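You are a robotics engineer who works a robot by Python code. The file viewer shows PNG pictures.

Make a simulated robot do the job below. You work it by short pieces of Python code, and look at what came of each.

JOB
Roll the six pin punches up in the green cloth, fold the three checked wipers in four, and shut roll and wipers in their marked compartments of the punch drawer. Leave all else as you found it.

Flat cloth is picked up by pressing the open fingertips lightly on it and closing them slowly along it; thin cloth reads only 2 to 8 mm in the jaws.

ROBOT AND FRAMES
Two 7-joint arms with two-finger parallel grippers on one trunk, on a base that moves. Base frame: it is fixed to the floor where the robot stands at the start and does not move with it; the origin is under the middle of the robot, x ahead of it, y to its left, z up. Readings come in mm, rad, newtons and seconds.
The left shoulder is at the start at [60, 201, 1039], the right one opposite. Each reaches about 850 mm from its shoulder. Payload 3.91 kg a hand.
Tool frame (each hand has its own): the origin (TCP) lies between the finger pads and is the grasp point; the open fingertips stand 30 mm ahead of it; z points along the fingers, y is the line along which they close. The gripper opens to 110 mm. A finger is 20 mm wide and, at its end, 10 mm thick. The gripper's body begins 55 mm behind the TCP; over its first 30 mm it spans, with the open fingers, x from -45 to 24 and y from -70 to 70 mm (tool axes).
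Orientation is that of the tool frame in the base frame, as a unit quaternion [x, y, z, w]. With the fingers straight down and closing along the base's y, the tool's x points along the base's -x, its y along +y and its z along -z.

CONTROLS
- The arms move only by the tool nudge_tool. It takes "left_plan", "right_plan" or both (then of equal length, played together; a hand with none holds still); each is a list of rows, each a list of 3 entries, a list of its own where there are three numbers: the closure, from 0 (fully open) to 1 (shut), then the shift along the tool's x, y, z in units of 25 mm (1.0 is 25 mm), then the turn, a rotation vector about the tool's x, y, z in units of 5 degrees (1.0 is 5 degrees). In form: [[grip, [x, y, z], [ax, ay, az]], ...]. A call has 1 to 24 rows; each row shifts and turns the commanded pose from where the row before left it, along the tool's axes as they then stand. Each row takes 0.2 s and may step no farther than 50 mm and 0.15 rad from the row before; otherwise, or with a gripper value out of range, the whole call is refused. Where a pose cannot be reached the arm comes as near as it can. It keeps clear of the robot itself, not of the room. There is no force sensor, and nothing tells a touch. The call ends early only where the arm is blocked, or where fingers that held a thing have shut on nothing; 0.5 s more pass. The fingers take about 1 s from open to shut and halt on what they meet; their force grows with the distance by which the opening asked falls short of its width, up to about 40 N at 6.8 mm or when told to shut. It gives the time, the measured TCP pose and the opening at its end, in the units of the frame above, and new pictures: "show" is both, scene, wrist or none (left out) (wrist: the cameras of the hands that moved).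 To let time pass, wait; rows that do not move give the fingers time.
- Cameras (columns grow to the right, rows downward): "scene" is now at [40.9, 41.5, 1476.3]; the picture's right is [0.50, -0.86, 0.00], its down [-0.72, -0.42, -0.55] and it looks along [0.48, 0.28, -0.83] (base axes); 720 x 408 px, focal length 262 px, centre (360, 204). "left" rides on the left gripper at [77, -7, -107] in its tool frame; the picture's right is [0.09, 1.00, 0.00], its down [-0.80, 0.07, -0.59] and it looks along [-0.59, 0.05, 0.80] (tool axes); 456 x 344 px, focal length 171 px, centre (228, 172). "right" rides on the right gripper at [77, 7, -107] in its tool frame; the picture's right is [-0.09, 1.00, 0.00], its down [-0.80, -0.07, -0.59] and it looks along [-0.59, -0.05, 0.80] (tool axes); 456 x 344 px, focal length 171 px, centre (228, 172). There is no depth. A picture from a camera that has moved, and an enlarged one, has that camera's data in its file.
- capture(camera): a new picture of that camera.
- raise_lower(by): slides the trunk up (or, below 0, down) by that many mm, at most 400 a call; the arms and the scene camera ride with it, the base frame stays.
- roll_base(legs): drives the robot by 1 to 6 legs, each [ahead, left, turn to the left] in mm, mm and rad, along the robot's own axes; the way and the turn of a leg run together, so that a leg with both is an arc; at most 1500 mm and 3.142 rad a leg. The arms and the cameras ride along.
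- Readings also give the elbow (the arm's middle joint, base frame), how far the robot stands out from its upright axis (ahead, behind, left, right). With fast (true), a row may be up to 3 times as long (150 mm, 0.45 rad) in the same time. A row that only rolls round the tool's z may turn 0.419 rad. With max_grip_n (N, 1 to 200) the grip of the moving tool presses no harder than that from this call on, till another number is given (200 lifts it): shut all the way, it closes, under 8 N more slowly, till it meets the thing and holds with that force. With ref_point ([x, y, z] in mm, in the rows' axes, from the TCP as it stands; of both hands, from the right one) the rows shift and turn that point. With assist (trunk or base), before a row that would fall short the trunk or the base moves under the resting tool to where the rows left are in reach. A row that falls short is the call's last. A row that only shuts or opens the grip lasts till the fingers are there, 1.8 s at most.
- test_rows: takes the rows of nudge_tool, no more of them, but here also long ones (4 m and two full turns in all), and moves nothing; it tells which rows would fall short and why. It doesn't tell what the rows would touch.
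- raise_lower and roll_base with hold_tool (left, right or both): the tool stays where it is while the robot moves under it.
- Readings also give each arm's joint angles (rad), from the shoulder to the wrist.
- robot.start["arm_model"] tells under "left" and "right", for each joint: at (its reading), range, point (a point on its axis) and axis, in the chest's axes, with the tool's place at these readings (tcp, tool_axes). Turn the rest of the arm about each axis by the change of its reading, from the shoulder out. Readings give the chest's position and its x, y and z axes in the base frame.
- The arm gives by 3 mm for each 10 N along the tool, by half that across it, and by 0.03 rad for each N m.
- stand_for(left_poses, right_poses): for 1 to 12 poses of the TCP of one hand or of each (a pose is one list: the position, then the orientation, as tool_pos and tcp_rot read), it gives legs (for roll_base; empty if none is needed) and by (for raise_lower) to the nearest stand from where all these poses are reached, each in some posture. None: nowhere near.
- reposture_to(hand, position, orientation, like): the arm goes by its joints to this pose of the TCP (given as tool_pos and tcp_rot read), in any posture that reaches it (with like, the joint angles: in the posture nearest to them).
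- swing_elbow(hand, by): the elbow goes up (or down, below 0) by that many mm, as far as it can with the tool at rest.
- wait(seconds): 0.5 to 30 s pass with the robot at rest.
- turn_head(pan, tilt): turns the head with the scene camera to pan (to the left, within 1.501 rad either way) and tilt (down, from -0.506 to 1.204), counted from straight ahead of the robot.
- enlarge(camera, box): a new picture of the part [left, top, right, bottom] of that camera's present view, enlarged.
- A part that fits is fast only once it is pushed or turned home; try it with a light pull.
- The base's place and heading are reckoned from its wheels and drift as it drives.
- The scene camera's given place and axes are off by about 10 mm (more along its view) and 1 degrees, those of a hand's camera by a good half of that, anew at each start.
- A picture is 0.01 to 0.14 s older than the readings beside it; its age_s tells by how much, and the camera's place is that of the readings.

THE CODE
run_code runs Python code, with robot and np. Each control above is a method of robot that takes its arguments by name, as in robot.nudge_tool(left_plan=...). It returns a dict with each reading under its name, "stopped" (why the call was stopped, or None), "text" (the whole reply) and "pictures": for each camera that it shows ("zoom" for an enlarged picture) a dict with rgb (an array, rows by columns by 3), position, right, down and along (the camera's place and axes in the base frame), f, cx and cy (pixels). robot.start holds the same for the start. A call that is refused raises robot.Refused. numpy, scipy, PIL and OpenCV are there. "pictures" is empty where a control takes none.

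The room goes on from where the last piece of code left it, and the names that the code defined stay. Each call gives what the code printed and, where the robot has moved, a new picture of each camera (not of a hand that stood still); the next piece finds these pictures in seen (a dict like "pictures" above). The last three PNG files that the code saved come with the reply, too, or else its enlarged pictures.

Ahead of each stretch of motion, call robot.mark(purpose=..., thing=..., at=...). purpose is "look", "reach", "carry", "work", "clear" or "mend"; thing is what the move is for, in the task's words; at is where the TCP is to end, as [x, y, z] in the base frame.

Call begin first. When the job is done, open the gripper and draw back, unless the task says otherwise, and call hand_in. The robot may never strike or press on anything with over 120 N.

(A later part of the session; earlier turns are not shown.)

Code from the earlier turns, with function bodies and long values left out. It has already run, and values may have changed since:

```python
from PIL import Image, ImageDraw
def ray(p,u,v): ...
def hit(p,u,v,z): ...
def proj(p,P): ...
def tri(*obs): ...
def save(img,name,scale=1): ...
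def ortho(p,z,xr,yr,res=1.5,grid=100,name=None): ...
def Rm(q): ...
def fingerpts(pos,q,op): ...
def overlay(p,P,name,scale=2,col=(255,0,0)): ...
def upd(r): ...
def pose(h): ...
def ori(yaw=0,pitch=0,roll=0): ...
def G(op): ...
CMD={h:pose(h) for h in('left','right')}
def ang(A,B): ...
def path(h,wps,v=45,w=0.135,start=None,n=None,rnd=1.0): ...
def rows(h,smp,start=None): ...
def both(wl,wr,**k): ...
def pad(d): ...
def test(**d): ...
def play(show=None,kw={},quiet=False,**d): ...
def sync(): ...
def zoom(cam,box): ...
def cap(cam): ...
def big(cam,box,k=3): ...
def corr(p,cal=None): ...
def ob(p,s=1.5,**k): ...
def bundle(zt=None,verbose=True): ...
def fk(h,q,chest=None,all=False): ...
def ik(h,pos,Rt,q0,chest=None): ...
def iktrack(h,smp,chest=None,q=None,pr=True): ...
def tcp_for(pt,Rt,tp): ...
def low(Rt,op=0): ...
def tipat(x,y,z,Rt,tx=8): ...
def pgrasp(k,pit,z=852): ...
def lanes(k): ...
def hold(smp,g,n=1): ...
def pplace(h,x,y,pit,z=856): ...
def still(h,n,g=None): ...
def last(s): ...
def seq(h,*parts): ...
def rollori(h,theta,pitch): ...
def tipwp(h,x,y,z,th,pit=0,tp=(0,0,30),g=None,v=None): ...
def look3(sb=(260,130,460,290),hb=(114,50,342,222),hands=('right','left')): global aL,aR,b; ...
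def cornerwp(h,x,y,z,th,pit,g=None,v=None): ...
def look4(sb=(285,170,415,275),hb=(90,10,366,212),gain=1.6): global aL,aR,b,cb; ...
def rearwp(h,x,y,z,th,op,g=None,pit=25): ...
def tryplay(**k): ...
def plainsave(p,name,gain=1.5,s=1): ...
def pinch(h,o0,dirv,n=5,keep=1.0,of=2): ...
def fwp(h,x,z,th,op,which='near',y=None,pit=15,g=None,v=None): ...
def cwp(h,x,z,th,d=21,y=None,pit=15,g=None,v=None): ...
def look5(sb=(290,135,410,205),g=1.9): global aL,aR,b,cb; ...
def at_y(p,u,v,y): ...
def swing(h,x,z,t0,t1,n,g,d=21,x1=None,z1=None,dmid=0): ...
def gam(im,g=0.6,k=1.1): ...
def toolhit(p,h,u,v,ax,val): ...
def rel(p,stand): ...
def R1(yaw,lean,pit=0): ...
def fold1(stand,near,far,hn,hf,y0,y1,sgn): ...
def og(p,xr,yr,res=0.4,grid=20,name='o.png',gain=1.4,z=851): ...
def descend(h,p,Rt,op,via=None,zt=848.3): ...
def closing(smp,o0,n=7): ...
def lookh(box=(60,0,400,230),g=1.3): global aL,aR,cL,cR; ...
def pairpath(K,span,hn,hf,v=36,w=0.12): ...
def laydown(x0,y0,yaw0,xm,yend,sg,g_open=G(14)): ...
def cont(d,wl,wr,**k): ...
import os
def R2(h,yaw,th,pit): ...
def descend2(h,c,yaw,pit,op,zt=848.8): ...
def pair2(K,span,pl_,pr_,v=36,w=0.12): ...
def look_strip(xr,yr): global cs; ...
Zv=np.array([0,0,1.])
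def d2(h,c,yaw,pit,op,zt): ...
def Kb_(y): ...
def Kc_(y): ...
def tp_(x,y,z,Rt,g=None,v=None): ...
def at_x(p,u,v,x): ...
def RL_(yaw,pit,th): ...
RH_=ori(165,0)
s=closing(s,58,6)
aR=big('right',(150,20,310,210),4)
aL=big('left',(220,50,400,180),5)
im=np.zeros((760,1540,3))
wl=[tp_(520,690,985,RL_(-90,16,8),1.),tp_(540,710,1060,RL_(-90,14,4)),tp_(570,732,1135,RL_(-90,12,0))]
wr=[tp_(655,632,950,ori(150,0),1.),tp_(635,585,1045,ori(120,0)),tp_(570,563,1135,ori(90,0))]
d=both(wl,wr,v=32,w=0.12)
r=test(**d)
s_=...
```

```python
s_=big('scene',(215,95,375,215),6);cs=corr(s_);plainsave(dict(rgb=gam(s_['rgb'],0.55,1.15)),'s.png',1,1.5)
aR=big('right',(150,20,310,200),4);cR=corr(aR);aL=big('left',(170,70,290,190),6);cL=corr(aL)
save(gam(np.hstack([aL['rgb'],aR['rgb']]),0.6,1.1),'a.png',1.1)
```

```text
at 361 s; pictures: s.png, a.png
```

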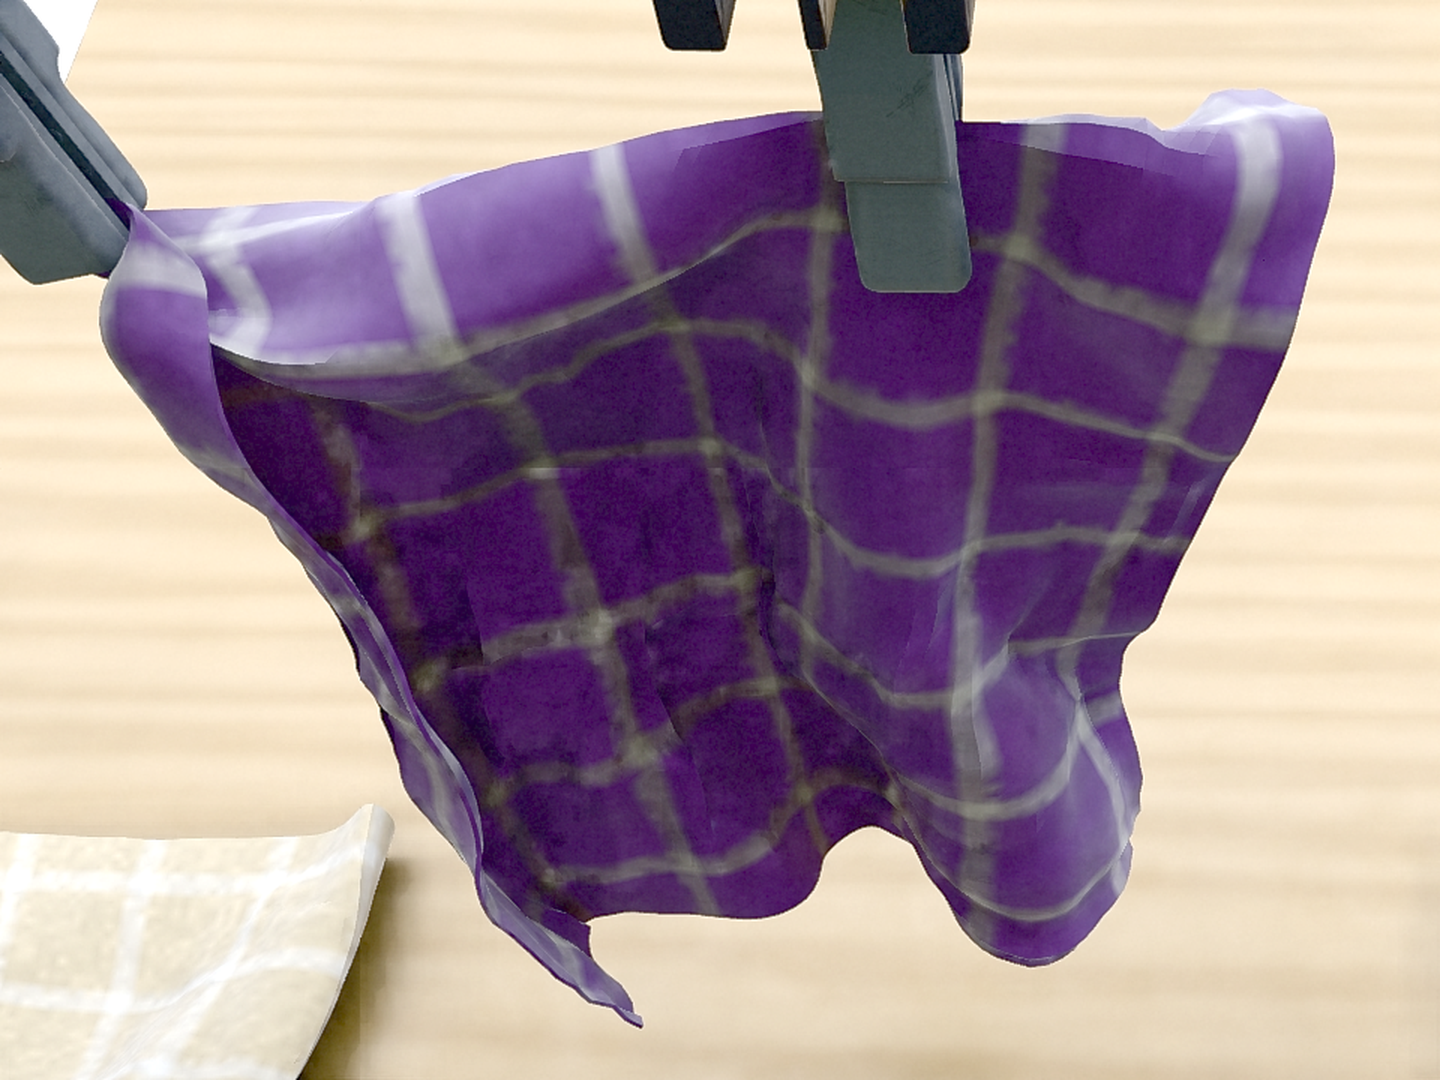

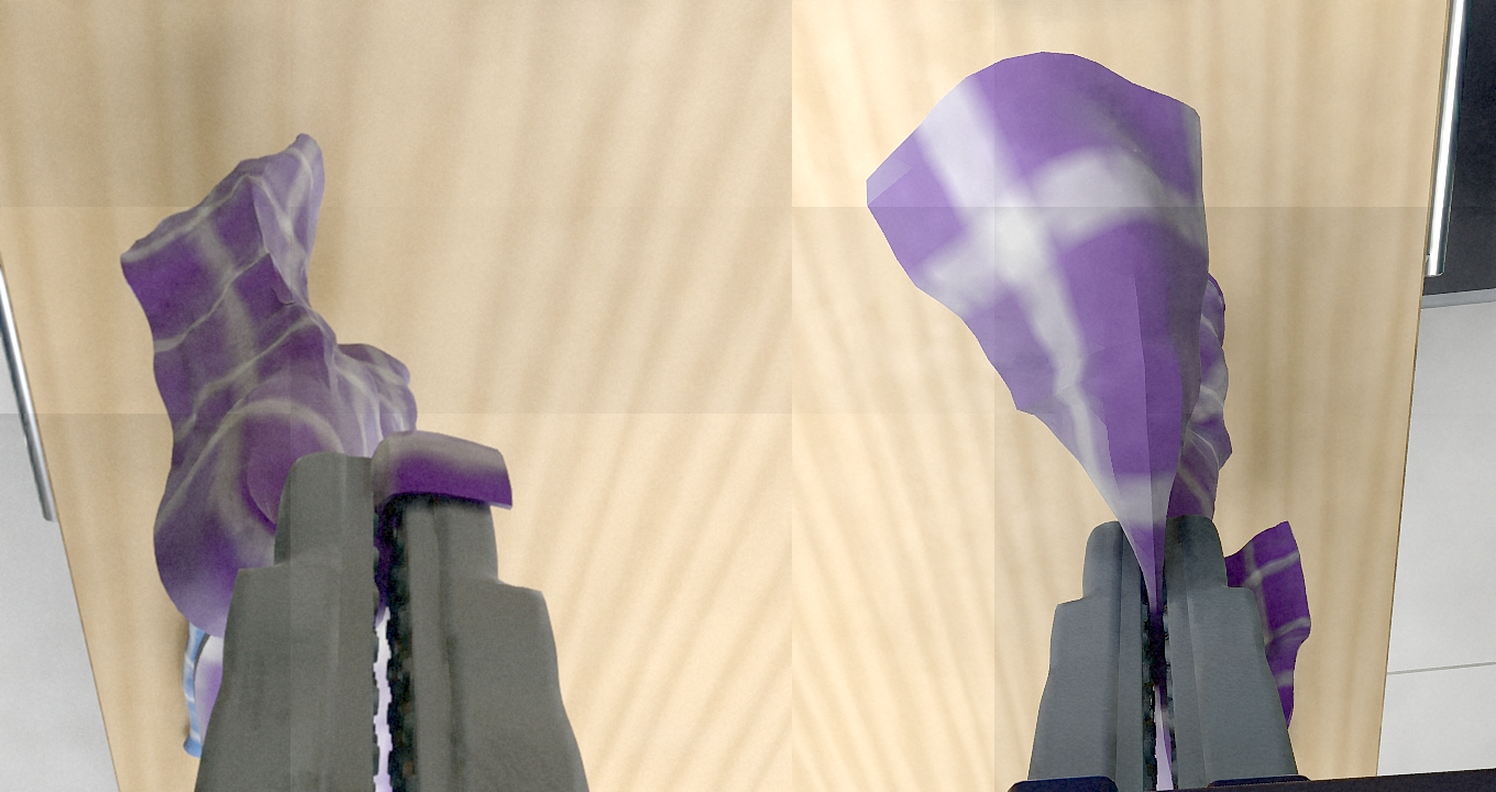

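```python
def lr(x,z,th=0,g=1.,v=None,yl=735,yr=575):
    return tp_(x,yl,z,RL_(-90,10,th),g,v),tp_(x,yr,z,R2('right',0,th,0),g,v)
W=[lr(520,1128,v=26),lr(478,1116,v=24),lr(505,1096,v=26),lr(550,1062,v=32),lr(640,965,v=36),lr(715,885,v=30),lr(738,862,v=18),lr(742,852,v=8)]
d=both([w[0] for w in W],[w[1] for w in W])
r=test(**d)
if 'every row' in r['text']:
    robot.mark(purpose='work',thing='purple checked wiper',at=[float(v) for v in d['right'][-1][0]])
    play(**d)
    s_=big('scene',(220,130,380,250),6);cs=corr(s_);plainsave(s_,'s.png',1.3,1.5)
    lookh((60,0,400,230))
```

```text
19 rows; every row is in reach
left t 364.9 at [741.8 738.1 885.1] err [-0.2 -2.1  3.6] ang 1.0 open 2.2
right t 364.9 at [741.9 577.5 884.5] err [-0.1  2.5  2.5] ang 0.2 open 2.5
at 365 s; pictures: scene, right, left, s.png, a.png
```

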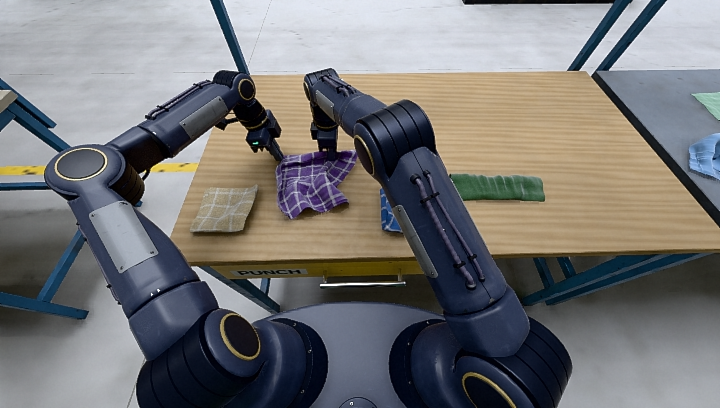

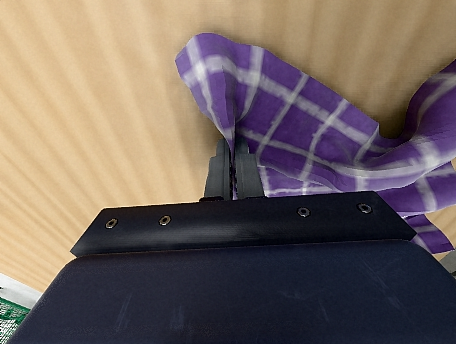

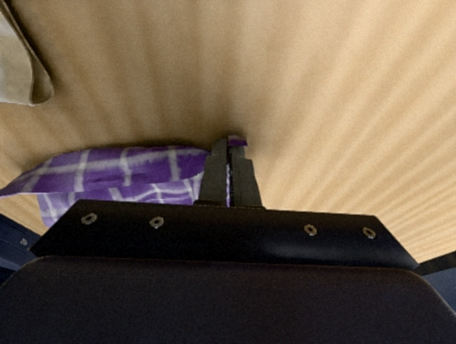

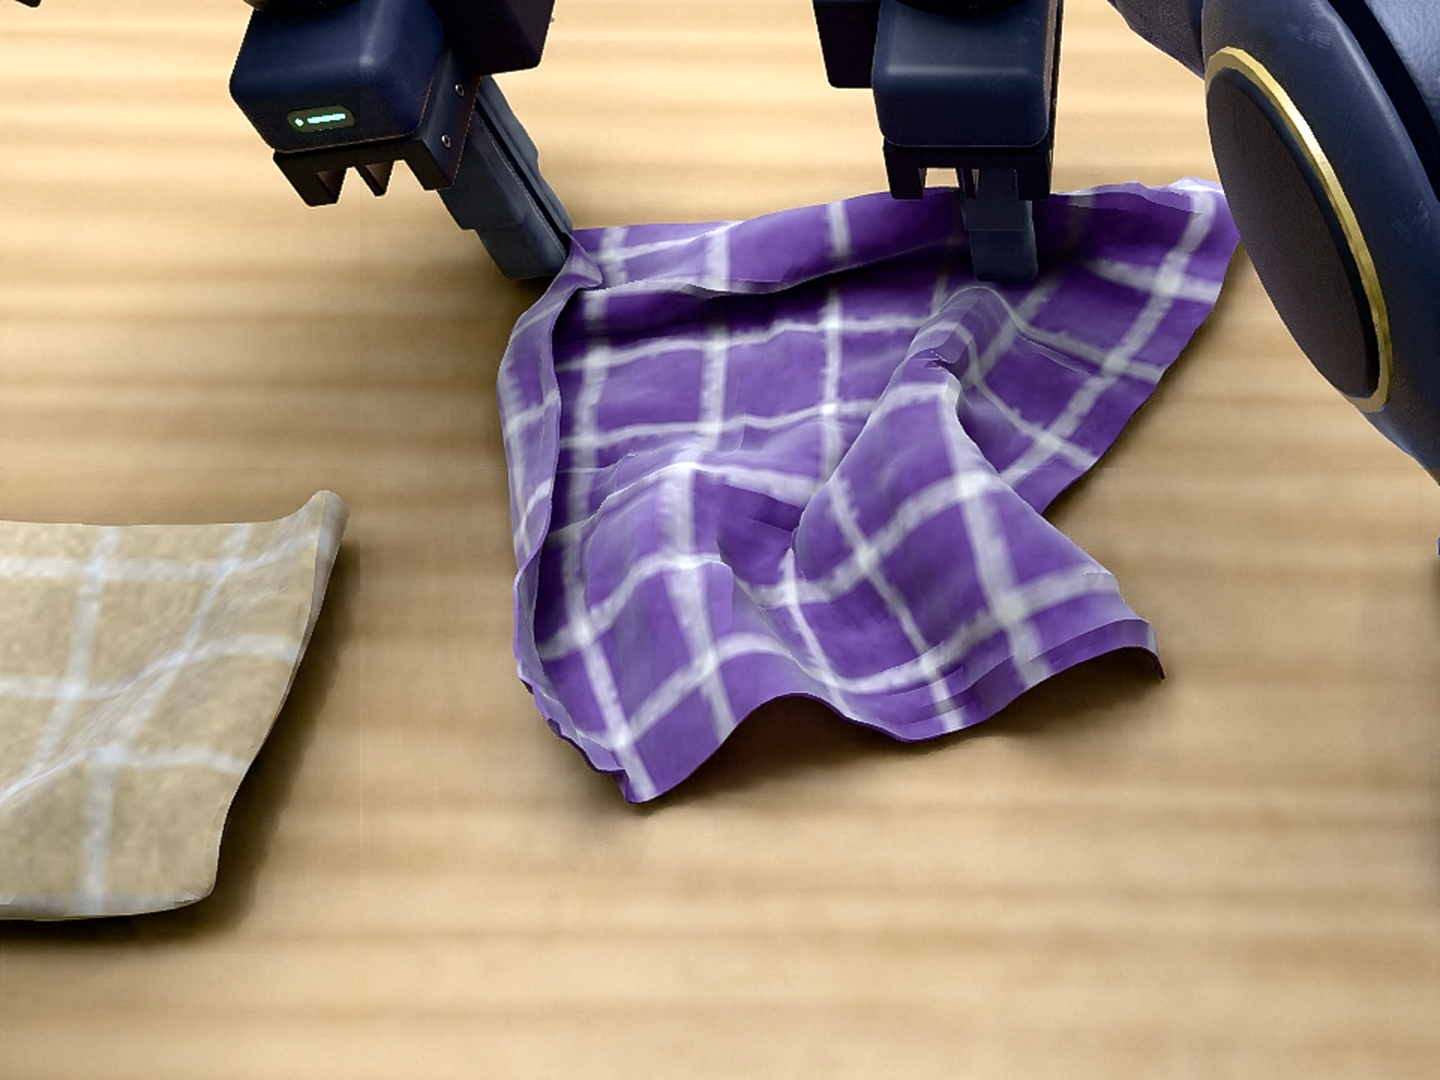

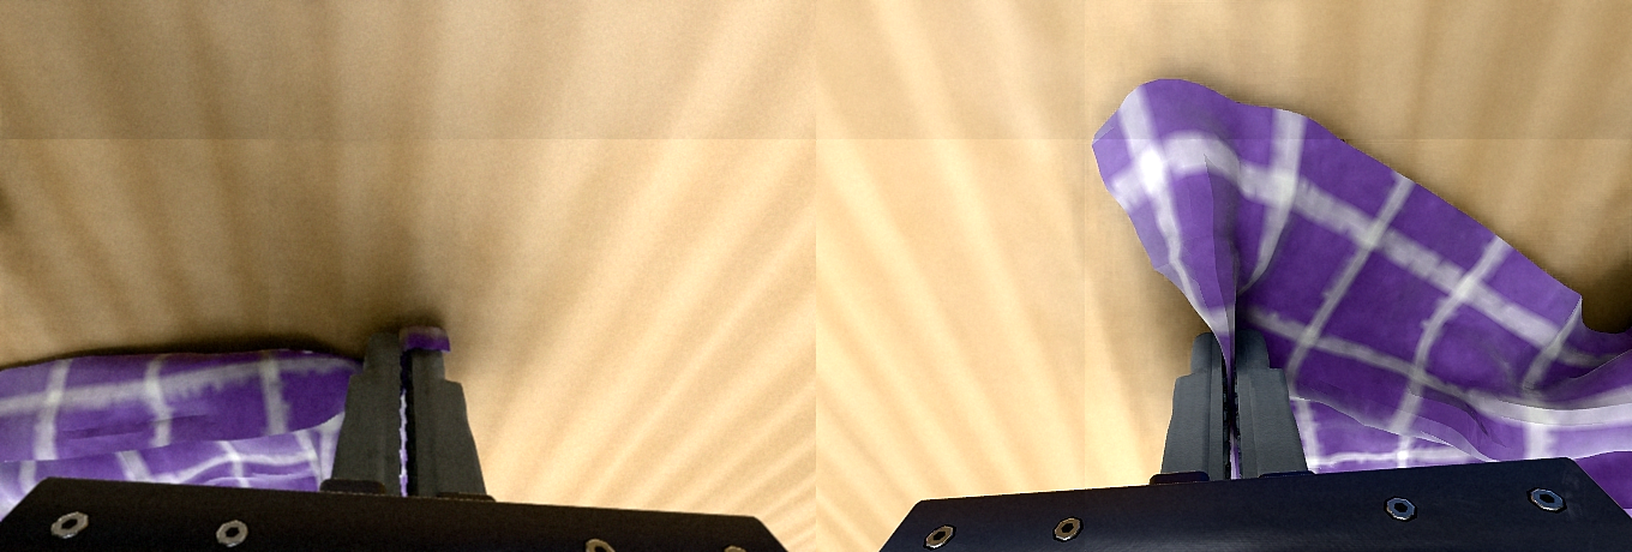

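```python
pL,RL=CMD['left'];pR,RR=CMD['right'];X=np.array([1.,0,0]);Y=np.array([0,1.,0])
sl=[(pL+X*o/2+Zv*1.5-Y*2,RL,G(o)) for o in (9,18,27,36,44)]
sr=[(pR+X*o/2+Zv*1.5+Y*2,RR,G(o)) for o in (9,18,27,36,44)]
d=cont(dict(left=sl,right=sr),[(sl[-1][0]+Zv*25+Y*12,None,G(44),14),(sl[-1][0]+Zv*75+Y*40-X*15,None,G(44),30)],[(sr[-1][0]+Zv*25,None,G(44),14),(sr[-1][0]+Zv*75-Y*70-X*30,None,G(44),30)])
robot.mark(purpose='clear',thing='purple checked wiper',at=[float(v) for v in d['right'][-1][0]])
play(**d)
def lookp():
    global cs,aL,aR,cL,cR
    s_=big('scene',(225,130,385,250),6);cs=corr(s_);plainsave(s_,'s.png',1.3,1.5)
    aL=big('left',(0,0,456,220),2);aR=big('right',(0,0,456,220),2);cL=corr(aL);cR=corr(aR)
    save((np.vstack([aL['rgb'],aR['rgb']])*1.4).clip(0,255),'a.png',1.5)
lookp()
```

```text
left t 367.9 at [749.3 779.  957.8] err [ 0.3  0.8 -0.2] ang 0.5 open 44.0
right t 367.9 at [734.8 507.  958.5] err [0.8 0.  0. ] ang 0.2 open 44.2
at 368 s; pictures: scene, right, left, s.png, a.png
```

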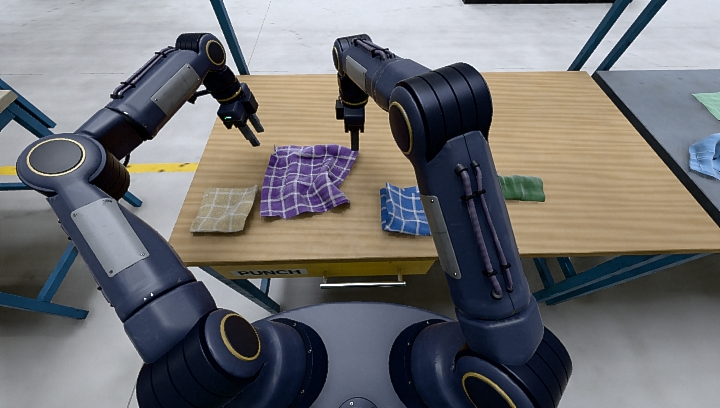

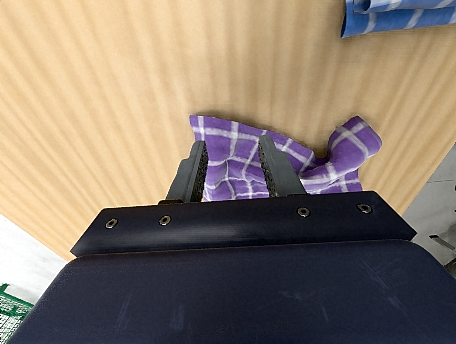

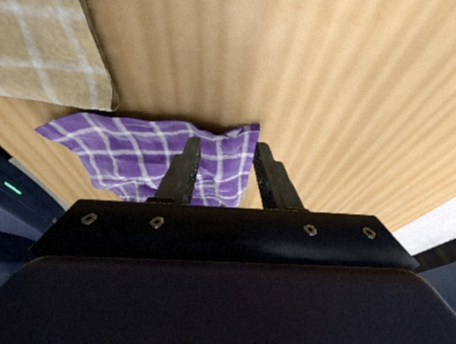

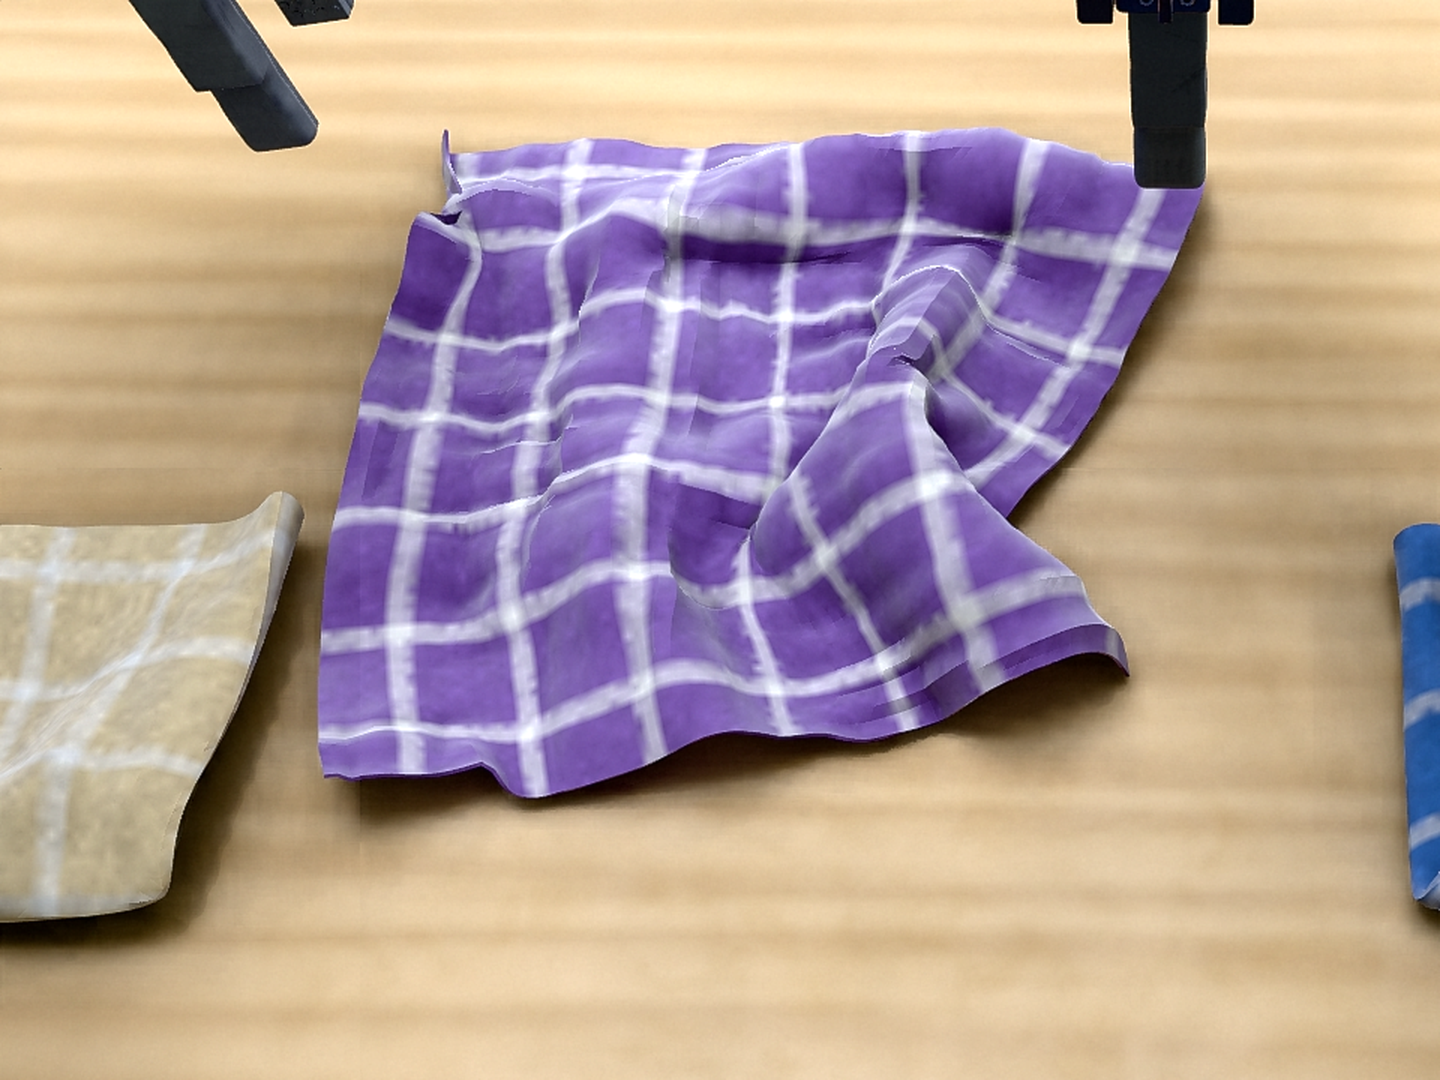

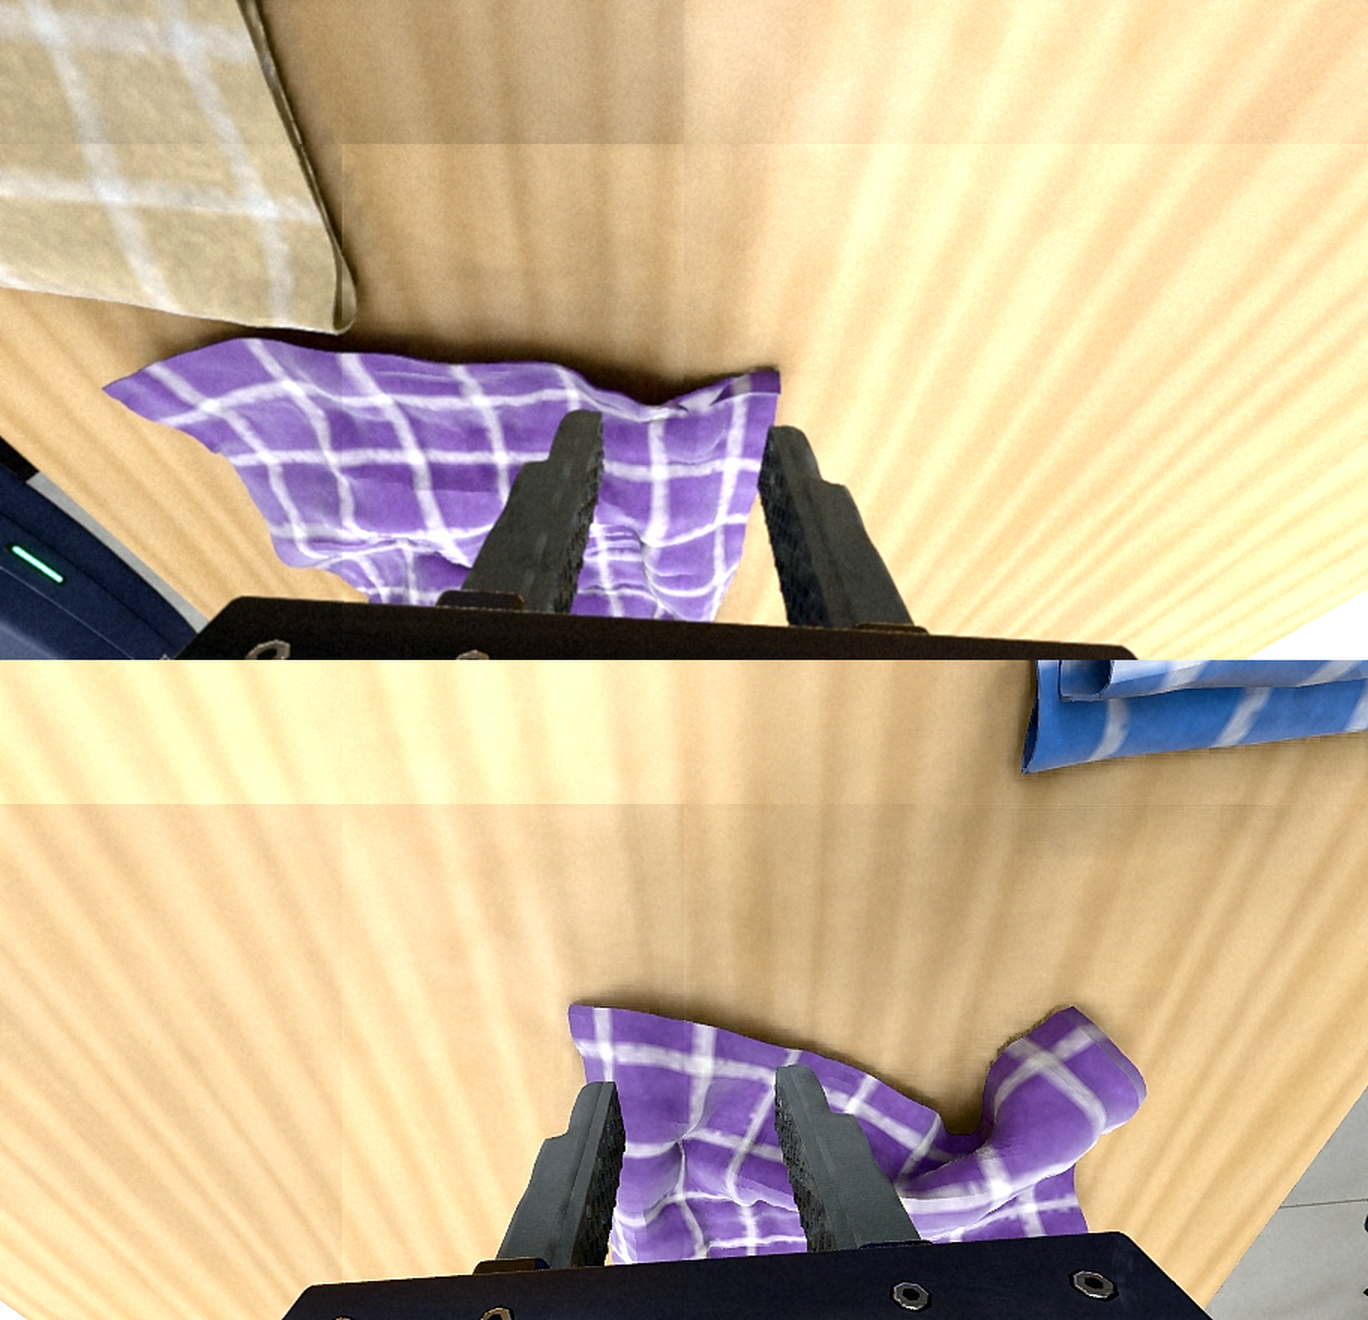

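```python
def T3(a,sc,h='L'):
    return tri((cL,a[0]/1.5,a[1]/1.5),(cs,sc[0]/1.5,sc[1]/1.5)) if h=='L' else tri((cR,a[0]/1.5,(a[1]-660)/1.5),(cs,sc[0]/1.5,sc[1]/1.5))
print('B',T3((103,390),(325,775)));print('A',T3((780,372),(445,130)));print('XA',T3((738,465),(573,173)));print('XA2',T3((657,462),(560,238)))
print('XB',T3((213,408),(405,735)))
print('C',T3((1072,1007),(1128,675),'R'));print('XC',T3((1050,1050),(1105,640),'R'),T3((1108,1125),(985,640),'R'))
print('D',hit(cR,570/1.5,(1005-660)/1.5,853),'XD',T3((703,1060),(1128,245),'R'))
og(cs,(470,830),(440,800),0.3,name='o.png',gain=1.2,z=855);
```

```text
B (array([530.1, 739.5, 876.3]), [0.3, 0.3])
A (array([791.2, 758.8, 857.8]), [2.9, 2.9])
XA (array([778.9, 711.2, 856. ]), [1.9, 1.9])
XA2 (array([742.6, 710.5, 860.2]), [0.7, 0.7])
XB (array([552.1, 724.6, 862. ]), [1.3, 1.3])
C (array([579.7, 519.7, 851.1]), [0.8, 0.8])
XC (array([588.3, 530. , 859.8]), [4.6, 4.6]) (array([571.2, 558.9, 883. ]), [0.3, 0.3])
D [786.4 498.8 853. ] XD (array([734. , 521.6, 868.3]), [0.2, 0.2])
at 368 s; pictures: o.png
```

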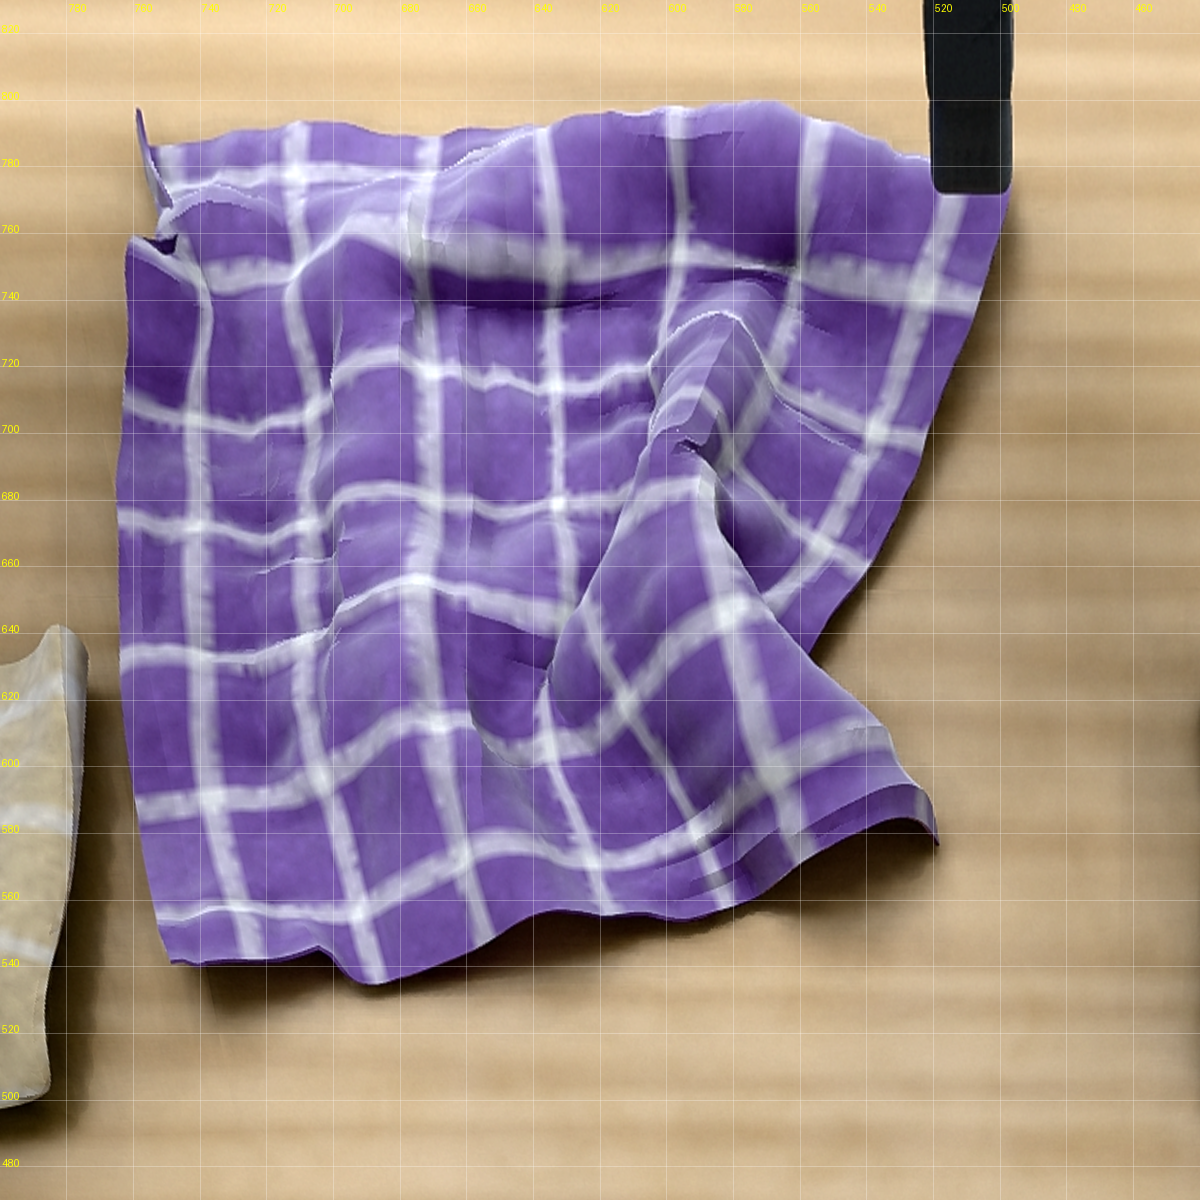

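```python
def tw(h,x,y,z,yaw,pit,op,v=None):
    Rt=R2(h,yaw,0,pit);p=tcp_for((x,y,0),Rt,(0,0,30));p[2]=z-low(Rt,op)
    return (p,Rt,G(op))+((v,) if v else ())
wl=[tw('left',680,745,895,0,6,44,34),tw('left',678,741,866,0,6,44,24),tw('left',678,741,851,0,6,44,12),tw('left',678,741,848,0,6,44,5)]
wr=[tw('right',682,548,895,-18,2,44,34),tw('right',680,552,866,-20,2,44,24),tw('right',680,552,851,-20,2,44,12),tw('right',680,552,848.3,-20,2,44,5)]
d=both(wl,wr)
d=cont(d,[tw('left',678,745,848,0,6,44)],[tw('right',676,488,848.6,-2,2,44)],v=13)
d=cont(d,[tw('left',678,745,858,0,6,44,8),tw('left',690,760,925,0,6,44,30)],[tw('right',676,488,858,-2,2,44,8),tw('right',655,470,925,0,2,44,30)])
r=test(**d)
if 'every row' in r['text']:
    robot.mark(purpose='work',thing='purple checked wiper',at=[676.,488.,879.])
    play(**d)
    lookp();og(cs,(470,830),(440,800),0.3,name='o.png',gain=1.2,z=853);os.remove('s.png')
```

```text
18 rows; every row is in reach
left t 372.1 at [690.5 764.  956.5] err [0.5 0.9 0.6] ang 0.3 open 44.0
right t 372.1 at [654.9 469.2 955.4] err [-0.1  0.2  0.1] ang 0.1 open 44.2
at 372 s; pictures: scene, right, left, a.png, o.png
```

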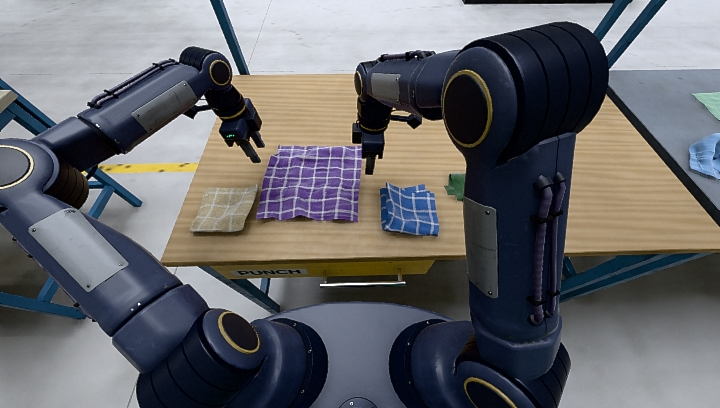

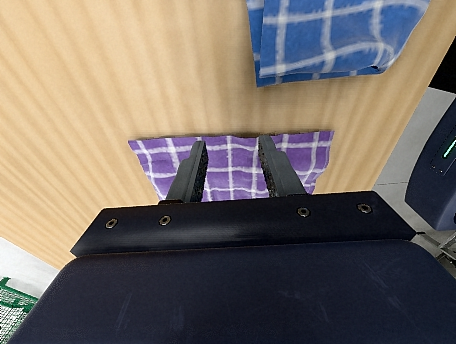

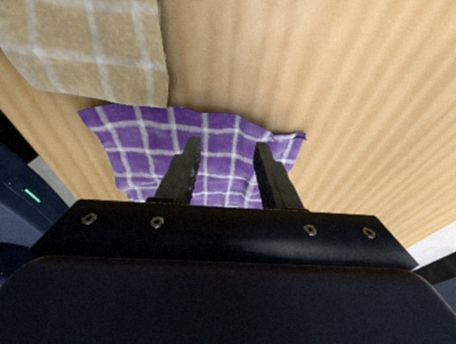

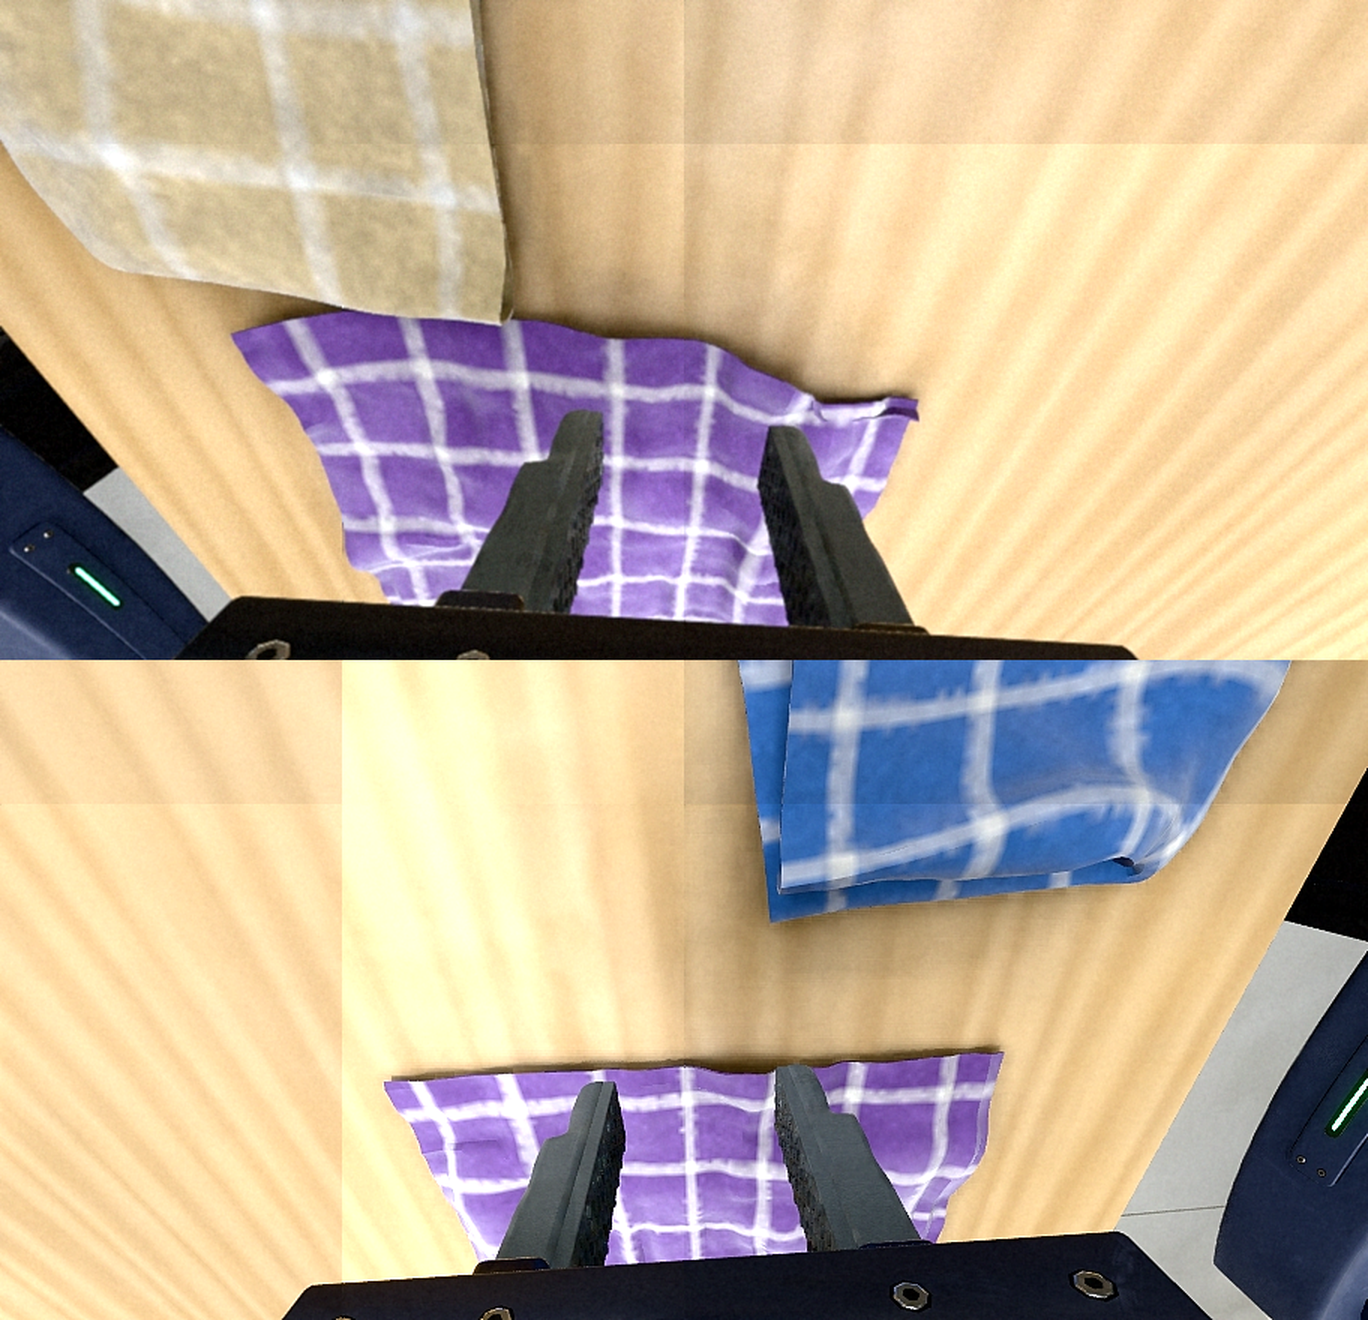

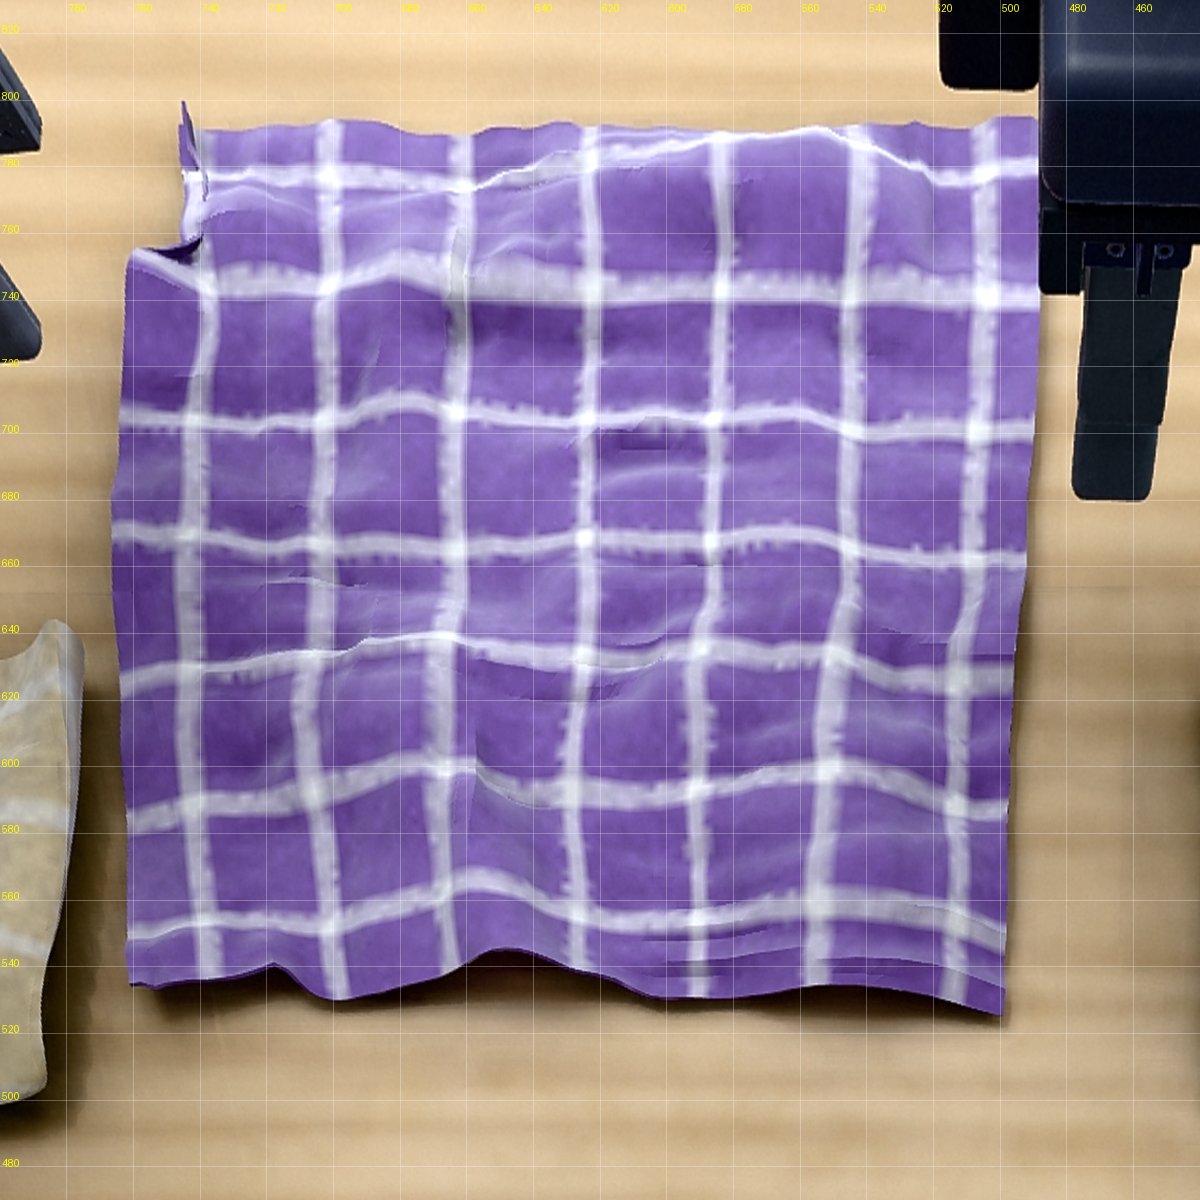

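```python
wl=[((760,720,960),ori(-55,4),G(40)),((779,621,940),ori(0),G(38))]
wr=[((560,500,958),ori(55,2),G(40)),((543,622,940),ori(0),G(38))]
d=both(wl,wr)
r=test(**d)
if 'every row' in r['text']:
    robot.mark(purpose='reach',thing='purple checked wiper',at=[543.,622.,879.])
    play(**d)
    lookh((0,0,456,220))
    og(cL,(700,830),(470,790),0.25,name='o1.png',gain=1.3,z=854);og(cR,(480,610),(470,790),0.25,name='o2.png',gain=1.3,z=856)
    save(np.vstack([np.array(Image.open('o1.png')),np.array(Image.open('o2.png'))]),'o12.png');os.remove('o1.png');os.remove('o2.png');os.remove('a.png')
```

```text
13 rows; every row is in reach
left t 375.3 at [779.9 621.6 940.4] err [0.9 0.6 0.4] ang 0.4 open 38.0
right t 375.3 at [543.7 622.4 940. ] err [0.7 0.4 0. ] ang 0.2 open 38.2
at 375 s; pictures: scene, right, left, o12.png
```

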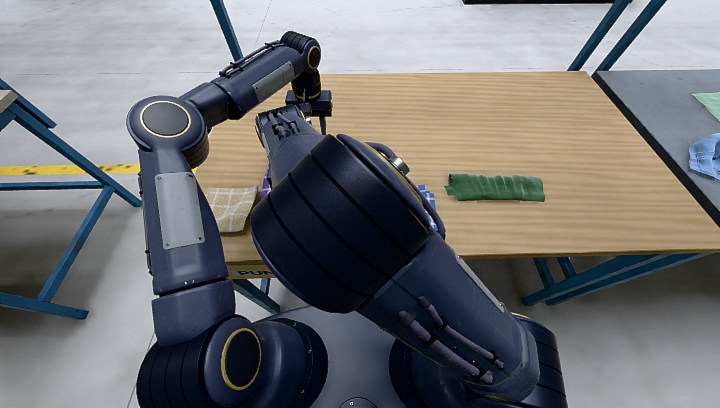

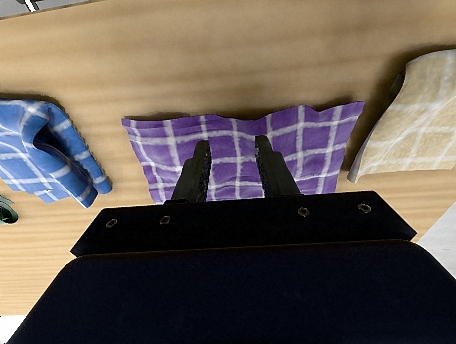

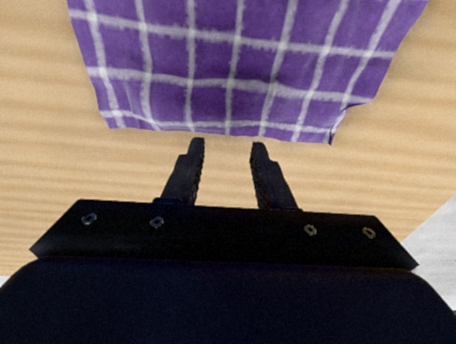

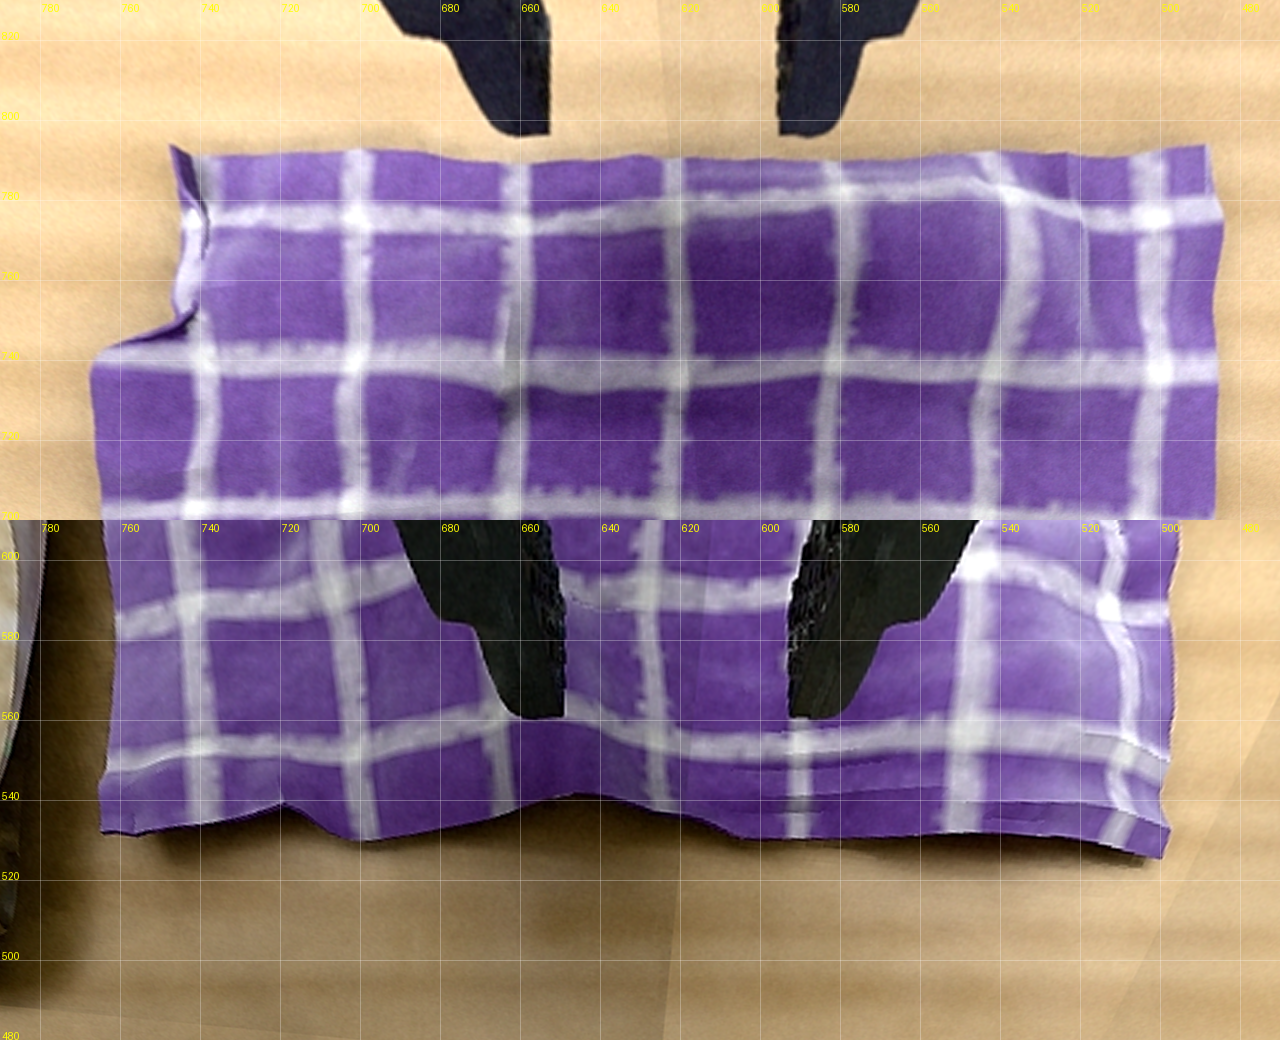

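```python
Rt=ori(-1)
d=both(descend('left',(777,619),Rt,38),descend('right',(542,624),Rt,38))
PF=np.array([779,619.]);PN=np.array([523,624.])
d=cont(d,[((PF[0],PF[1],878.3),Rt,G(38))],[((PN[0],PN[1],878.3),Rt,G(38))],v=8)
d={h:closing(s,38) for h,s in d.items()}
robot.mark(purpose='work',thing='purple checked wiper',at=[float(v) for v in d['right'][-1][0]])
play(**d)
span=float(np.linalg.norm(PF-PN));mid=(PF+PN)/2
K,K2=laydown(mid[0],mid[1],-1,620,660,1)
d1=pairpath(K,span,'right','left')
wl=[((728,735,965),R1(-30,5),G(44)),((672,705,965),ori(-65,3),G(44)),((618,667,950),rollori('left',0,3),G(44))]
wr=[((495,615,960),R1(28,8),G(44)),((545,540,965),ori(62,3),G(44)),((618,545,950),rollori('right',0,8),G(44))]
r=test(**cont(pairpath(K+K2[:4],span,'right','left'),wl,wr))
lookh()
```

```text
left t 380.1 at [779.  620.3 881.6] err [0.  1.3 3.3] ang 0.3 open 2.2
right t 380.1 at [524.3 624.4 881.6] err [1.3 0.4 3.3] ang 0.4 open 2.2
36 rows; every row is in reach
at 380 s; pictures: scene, right, left, a.png
```

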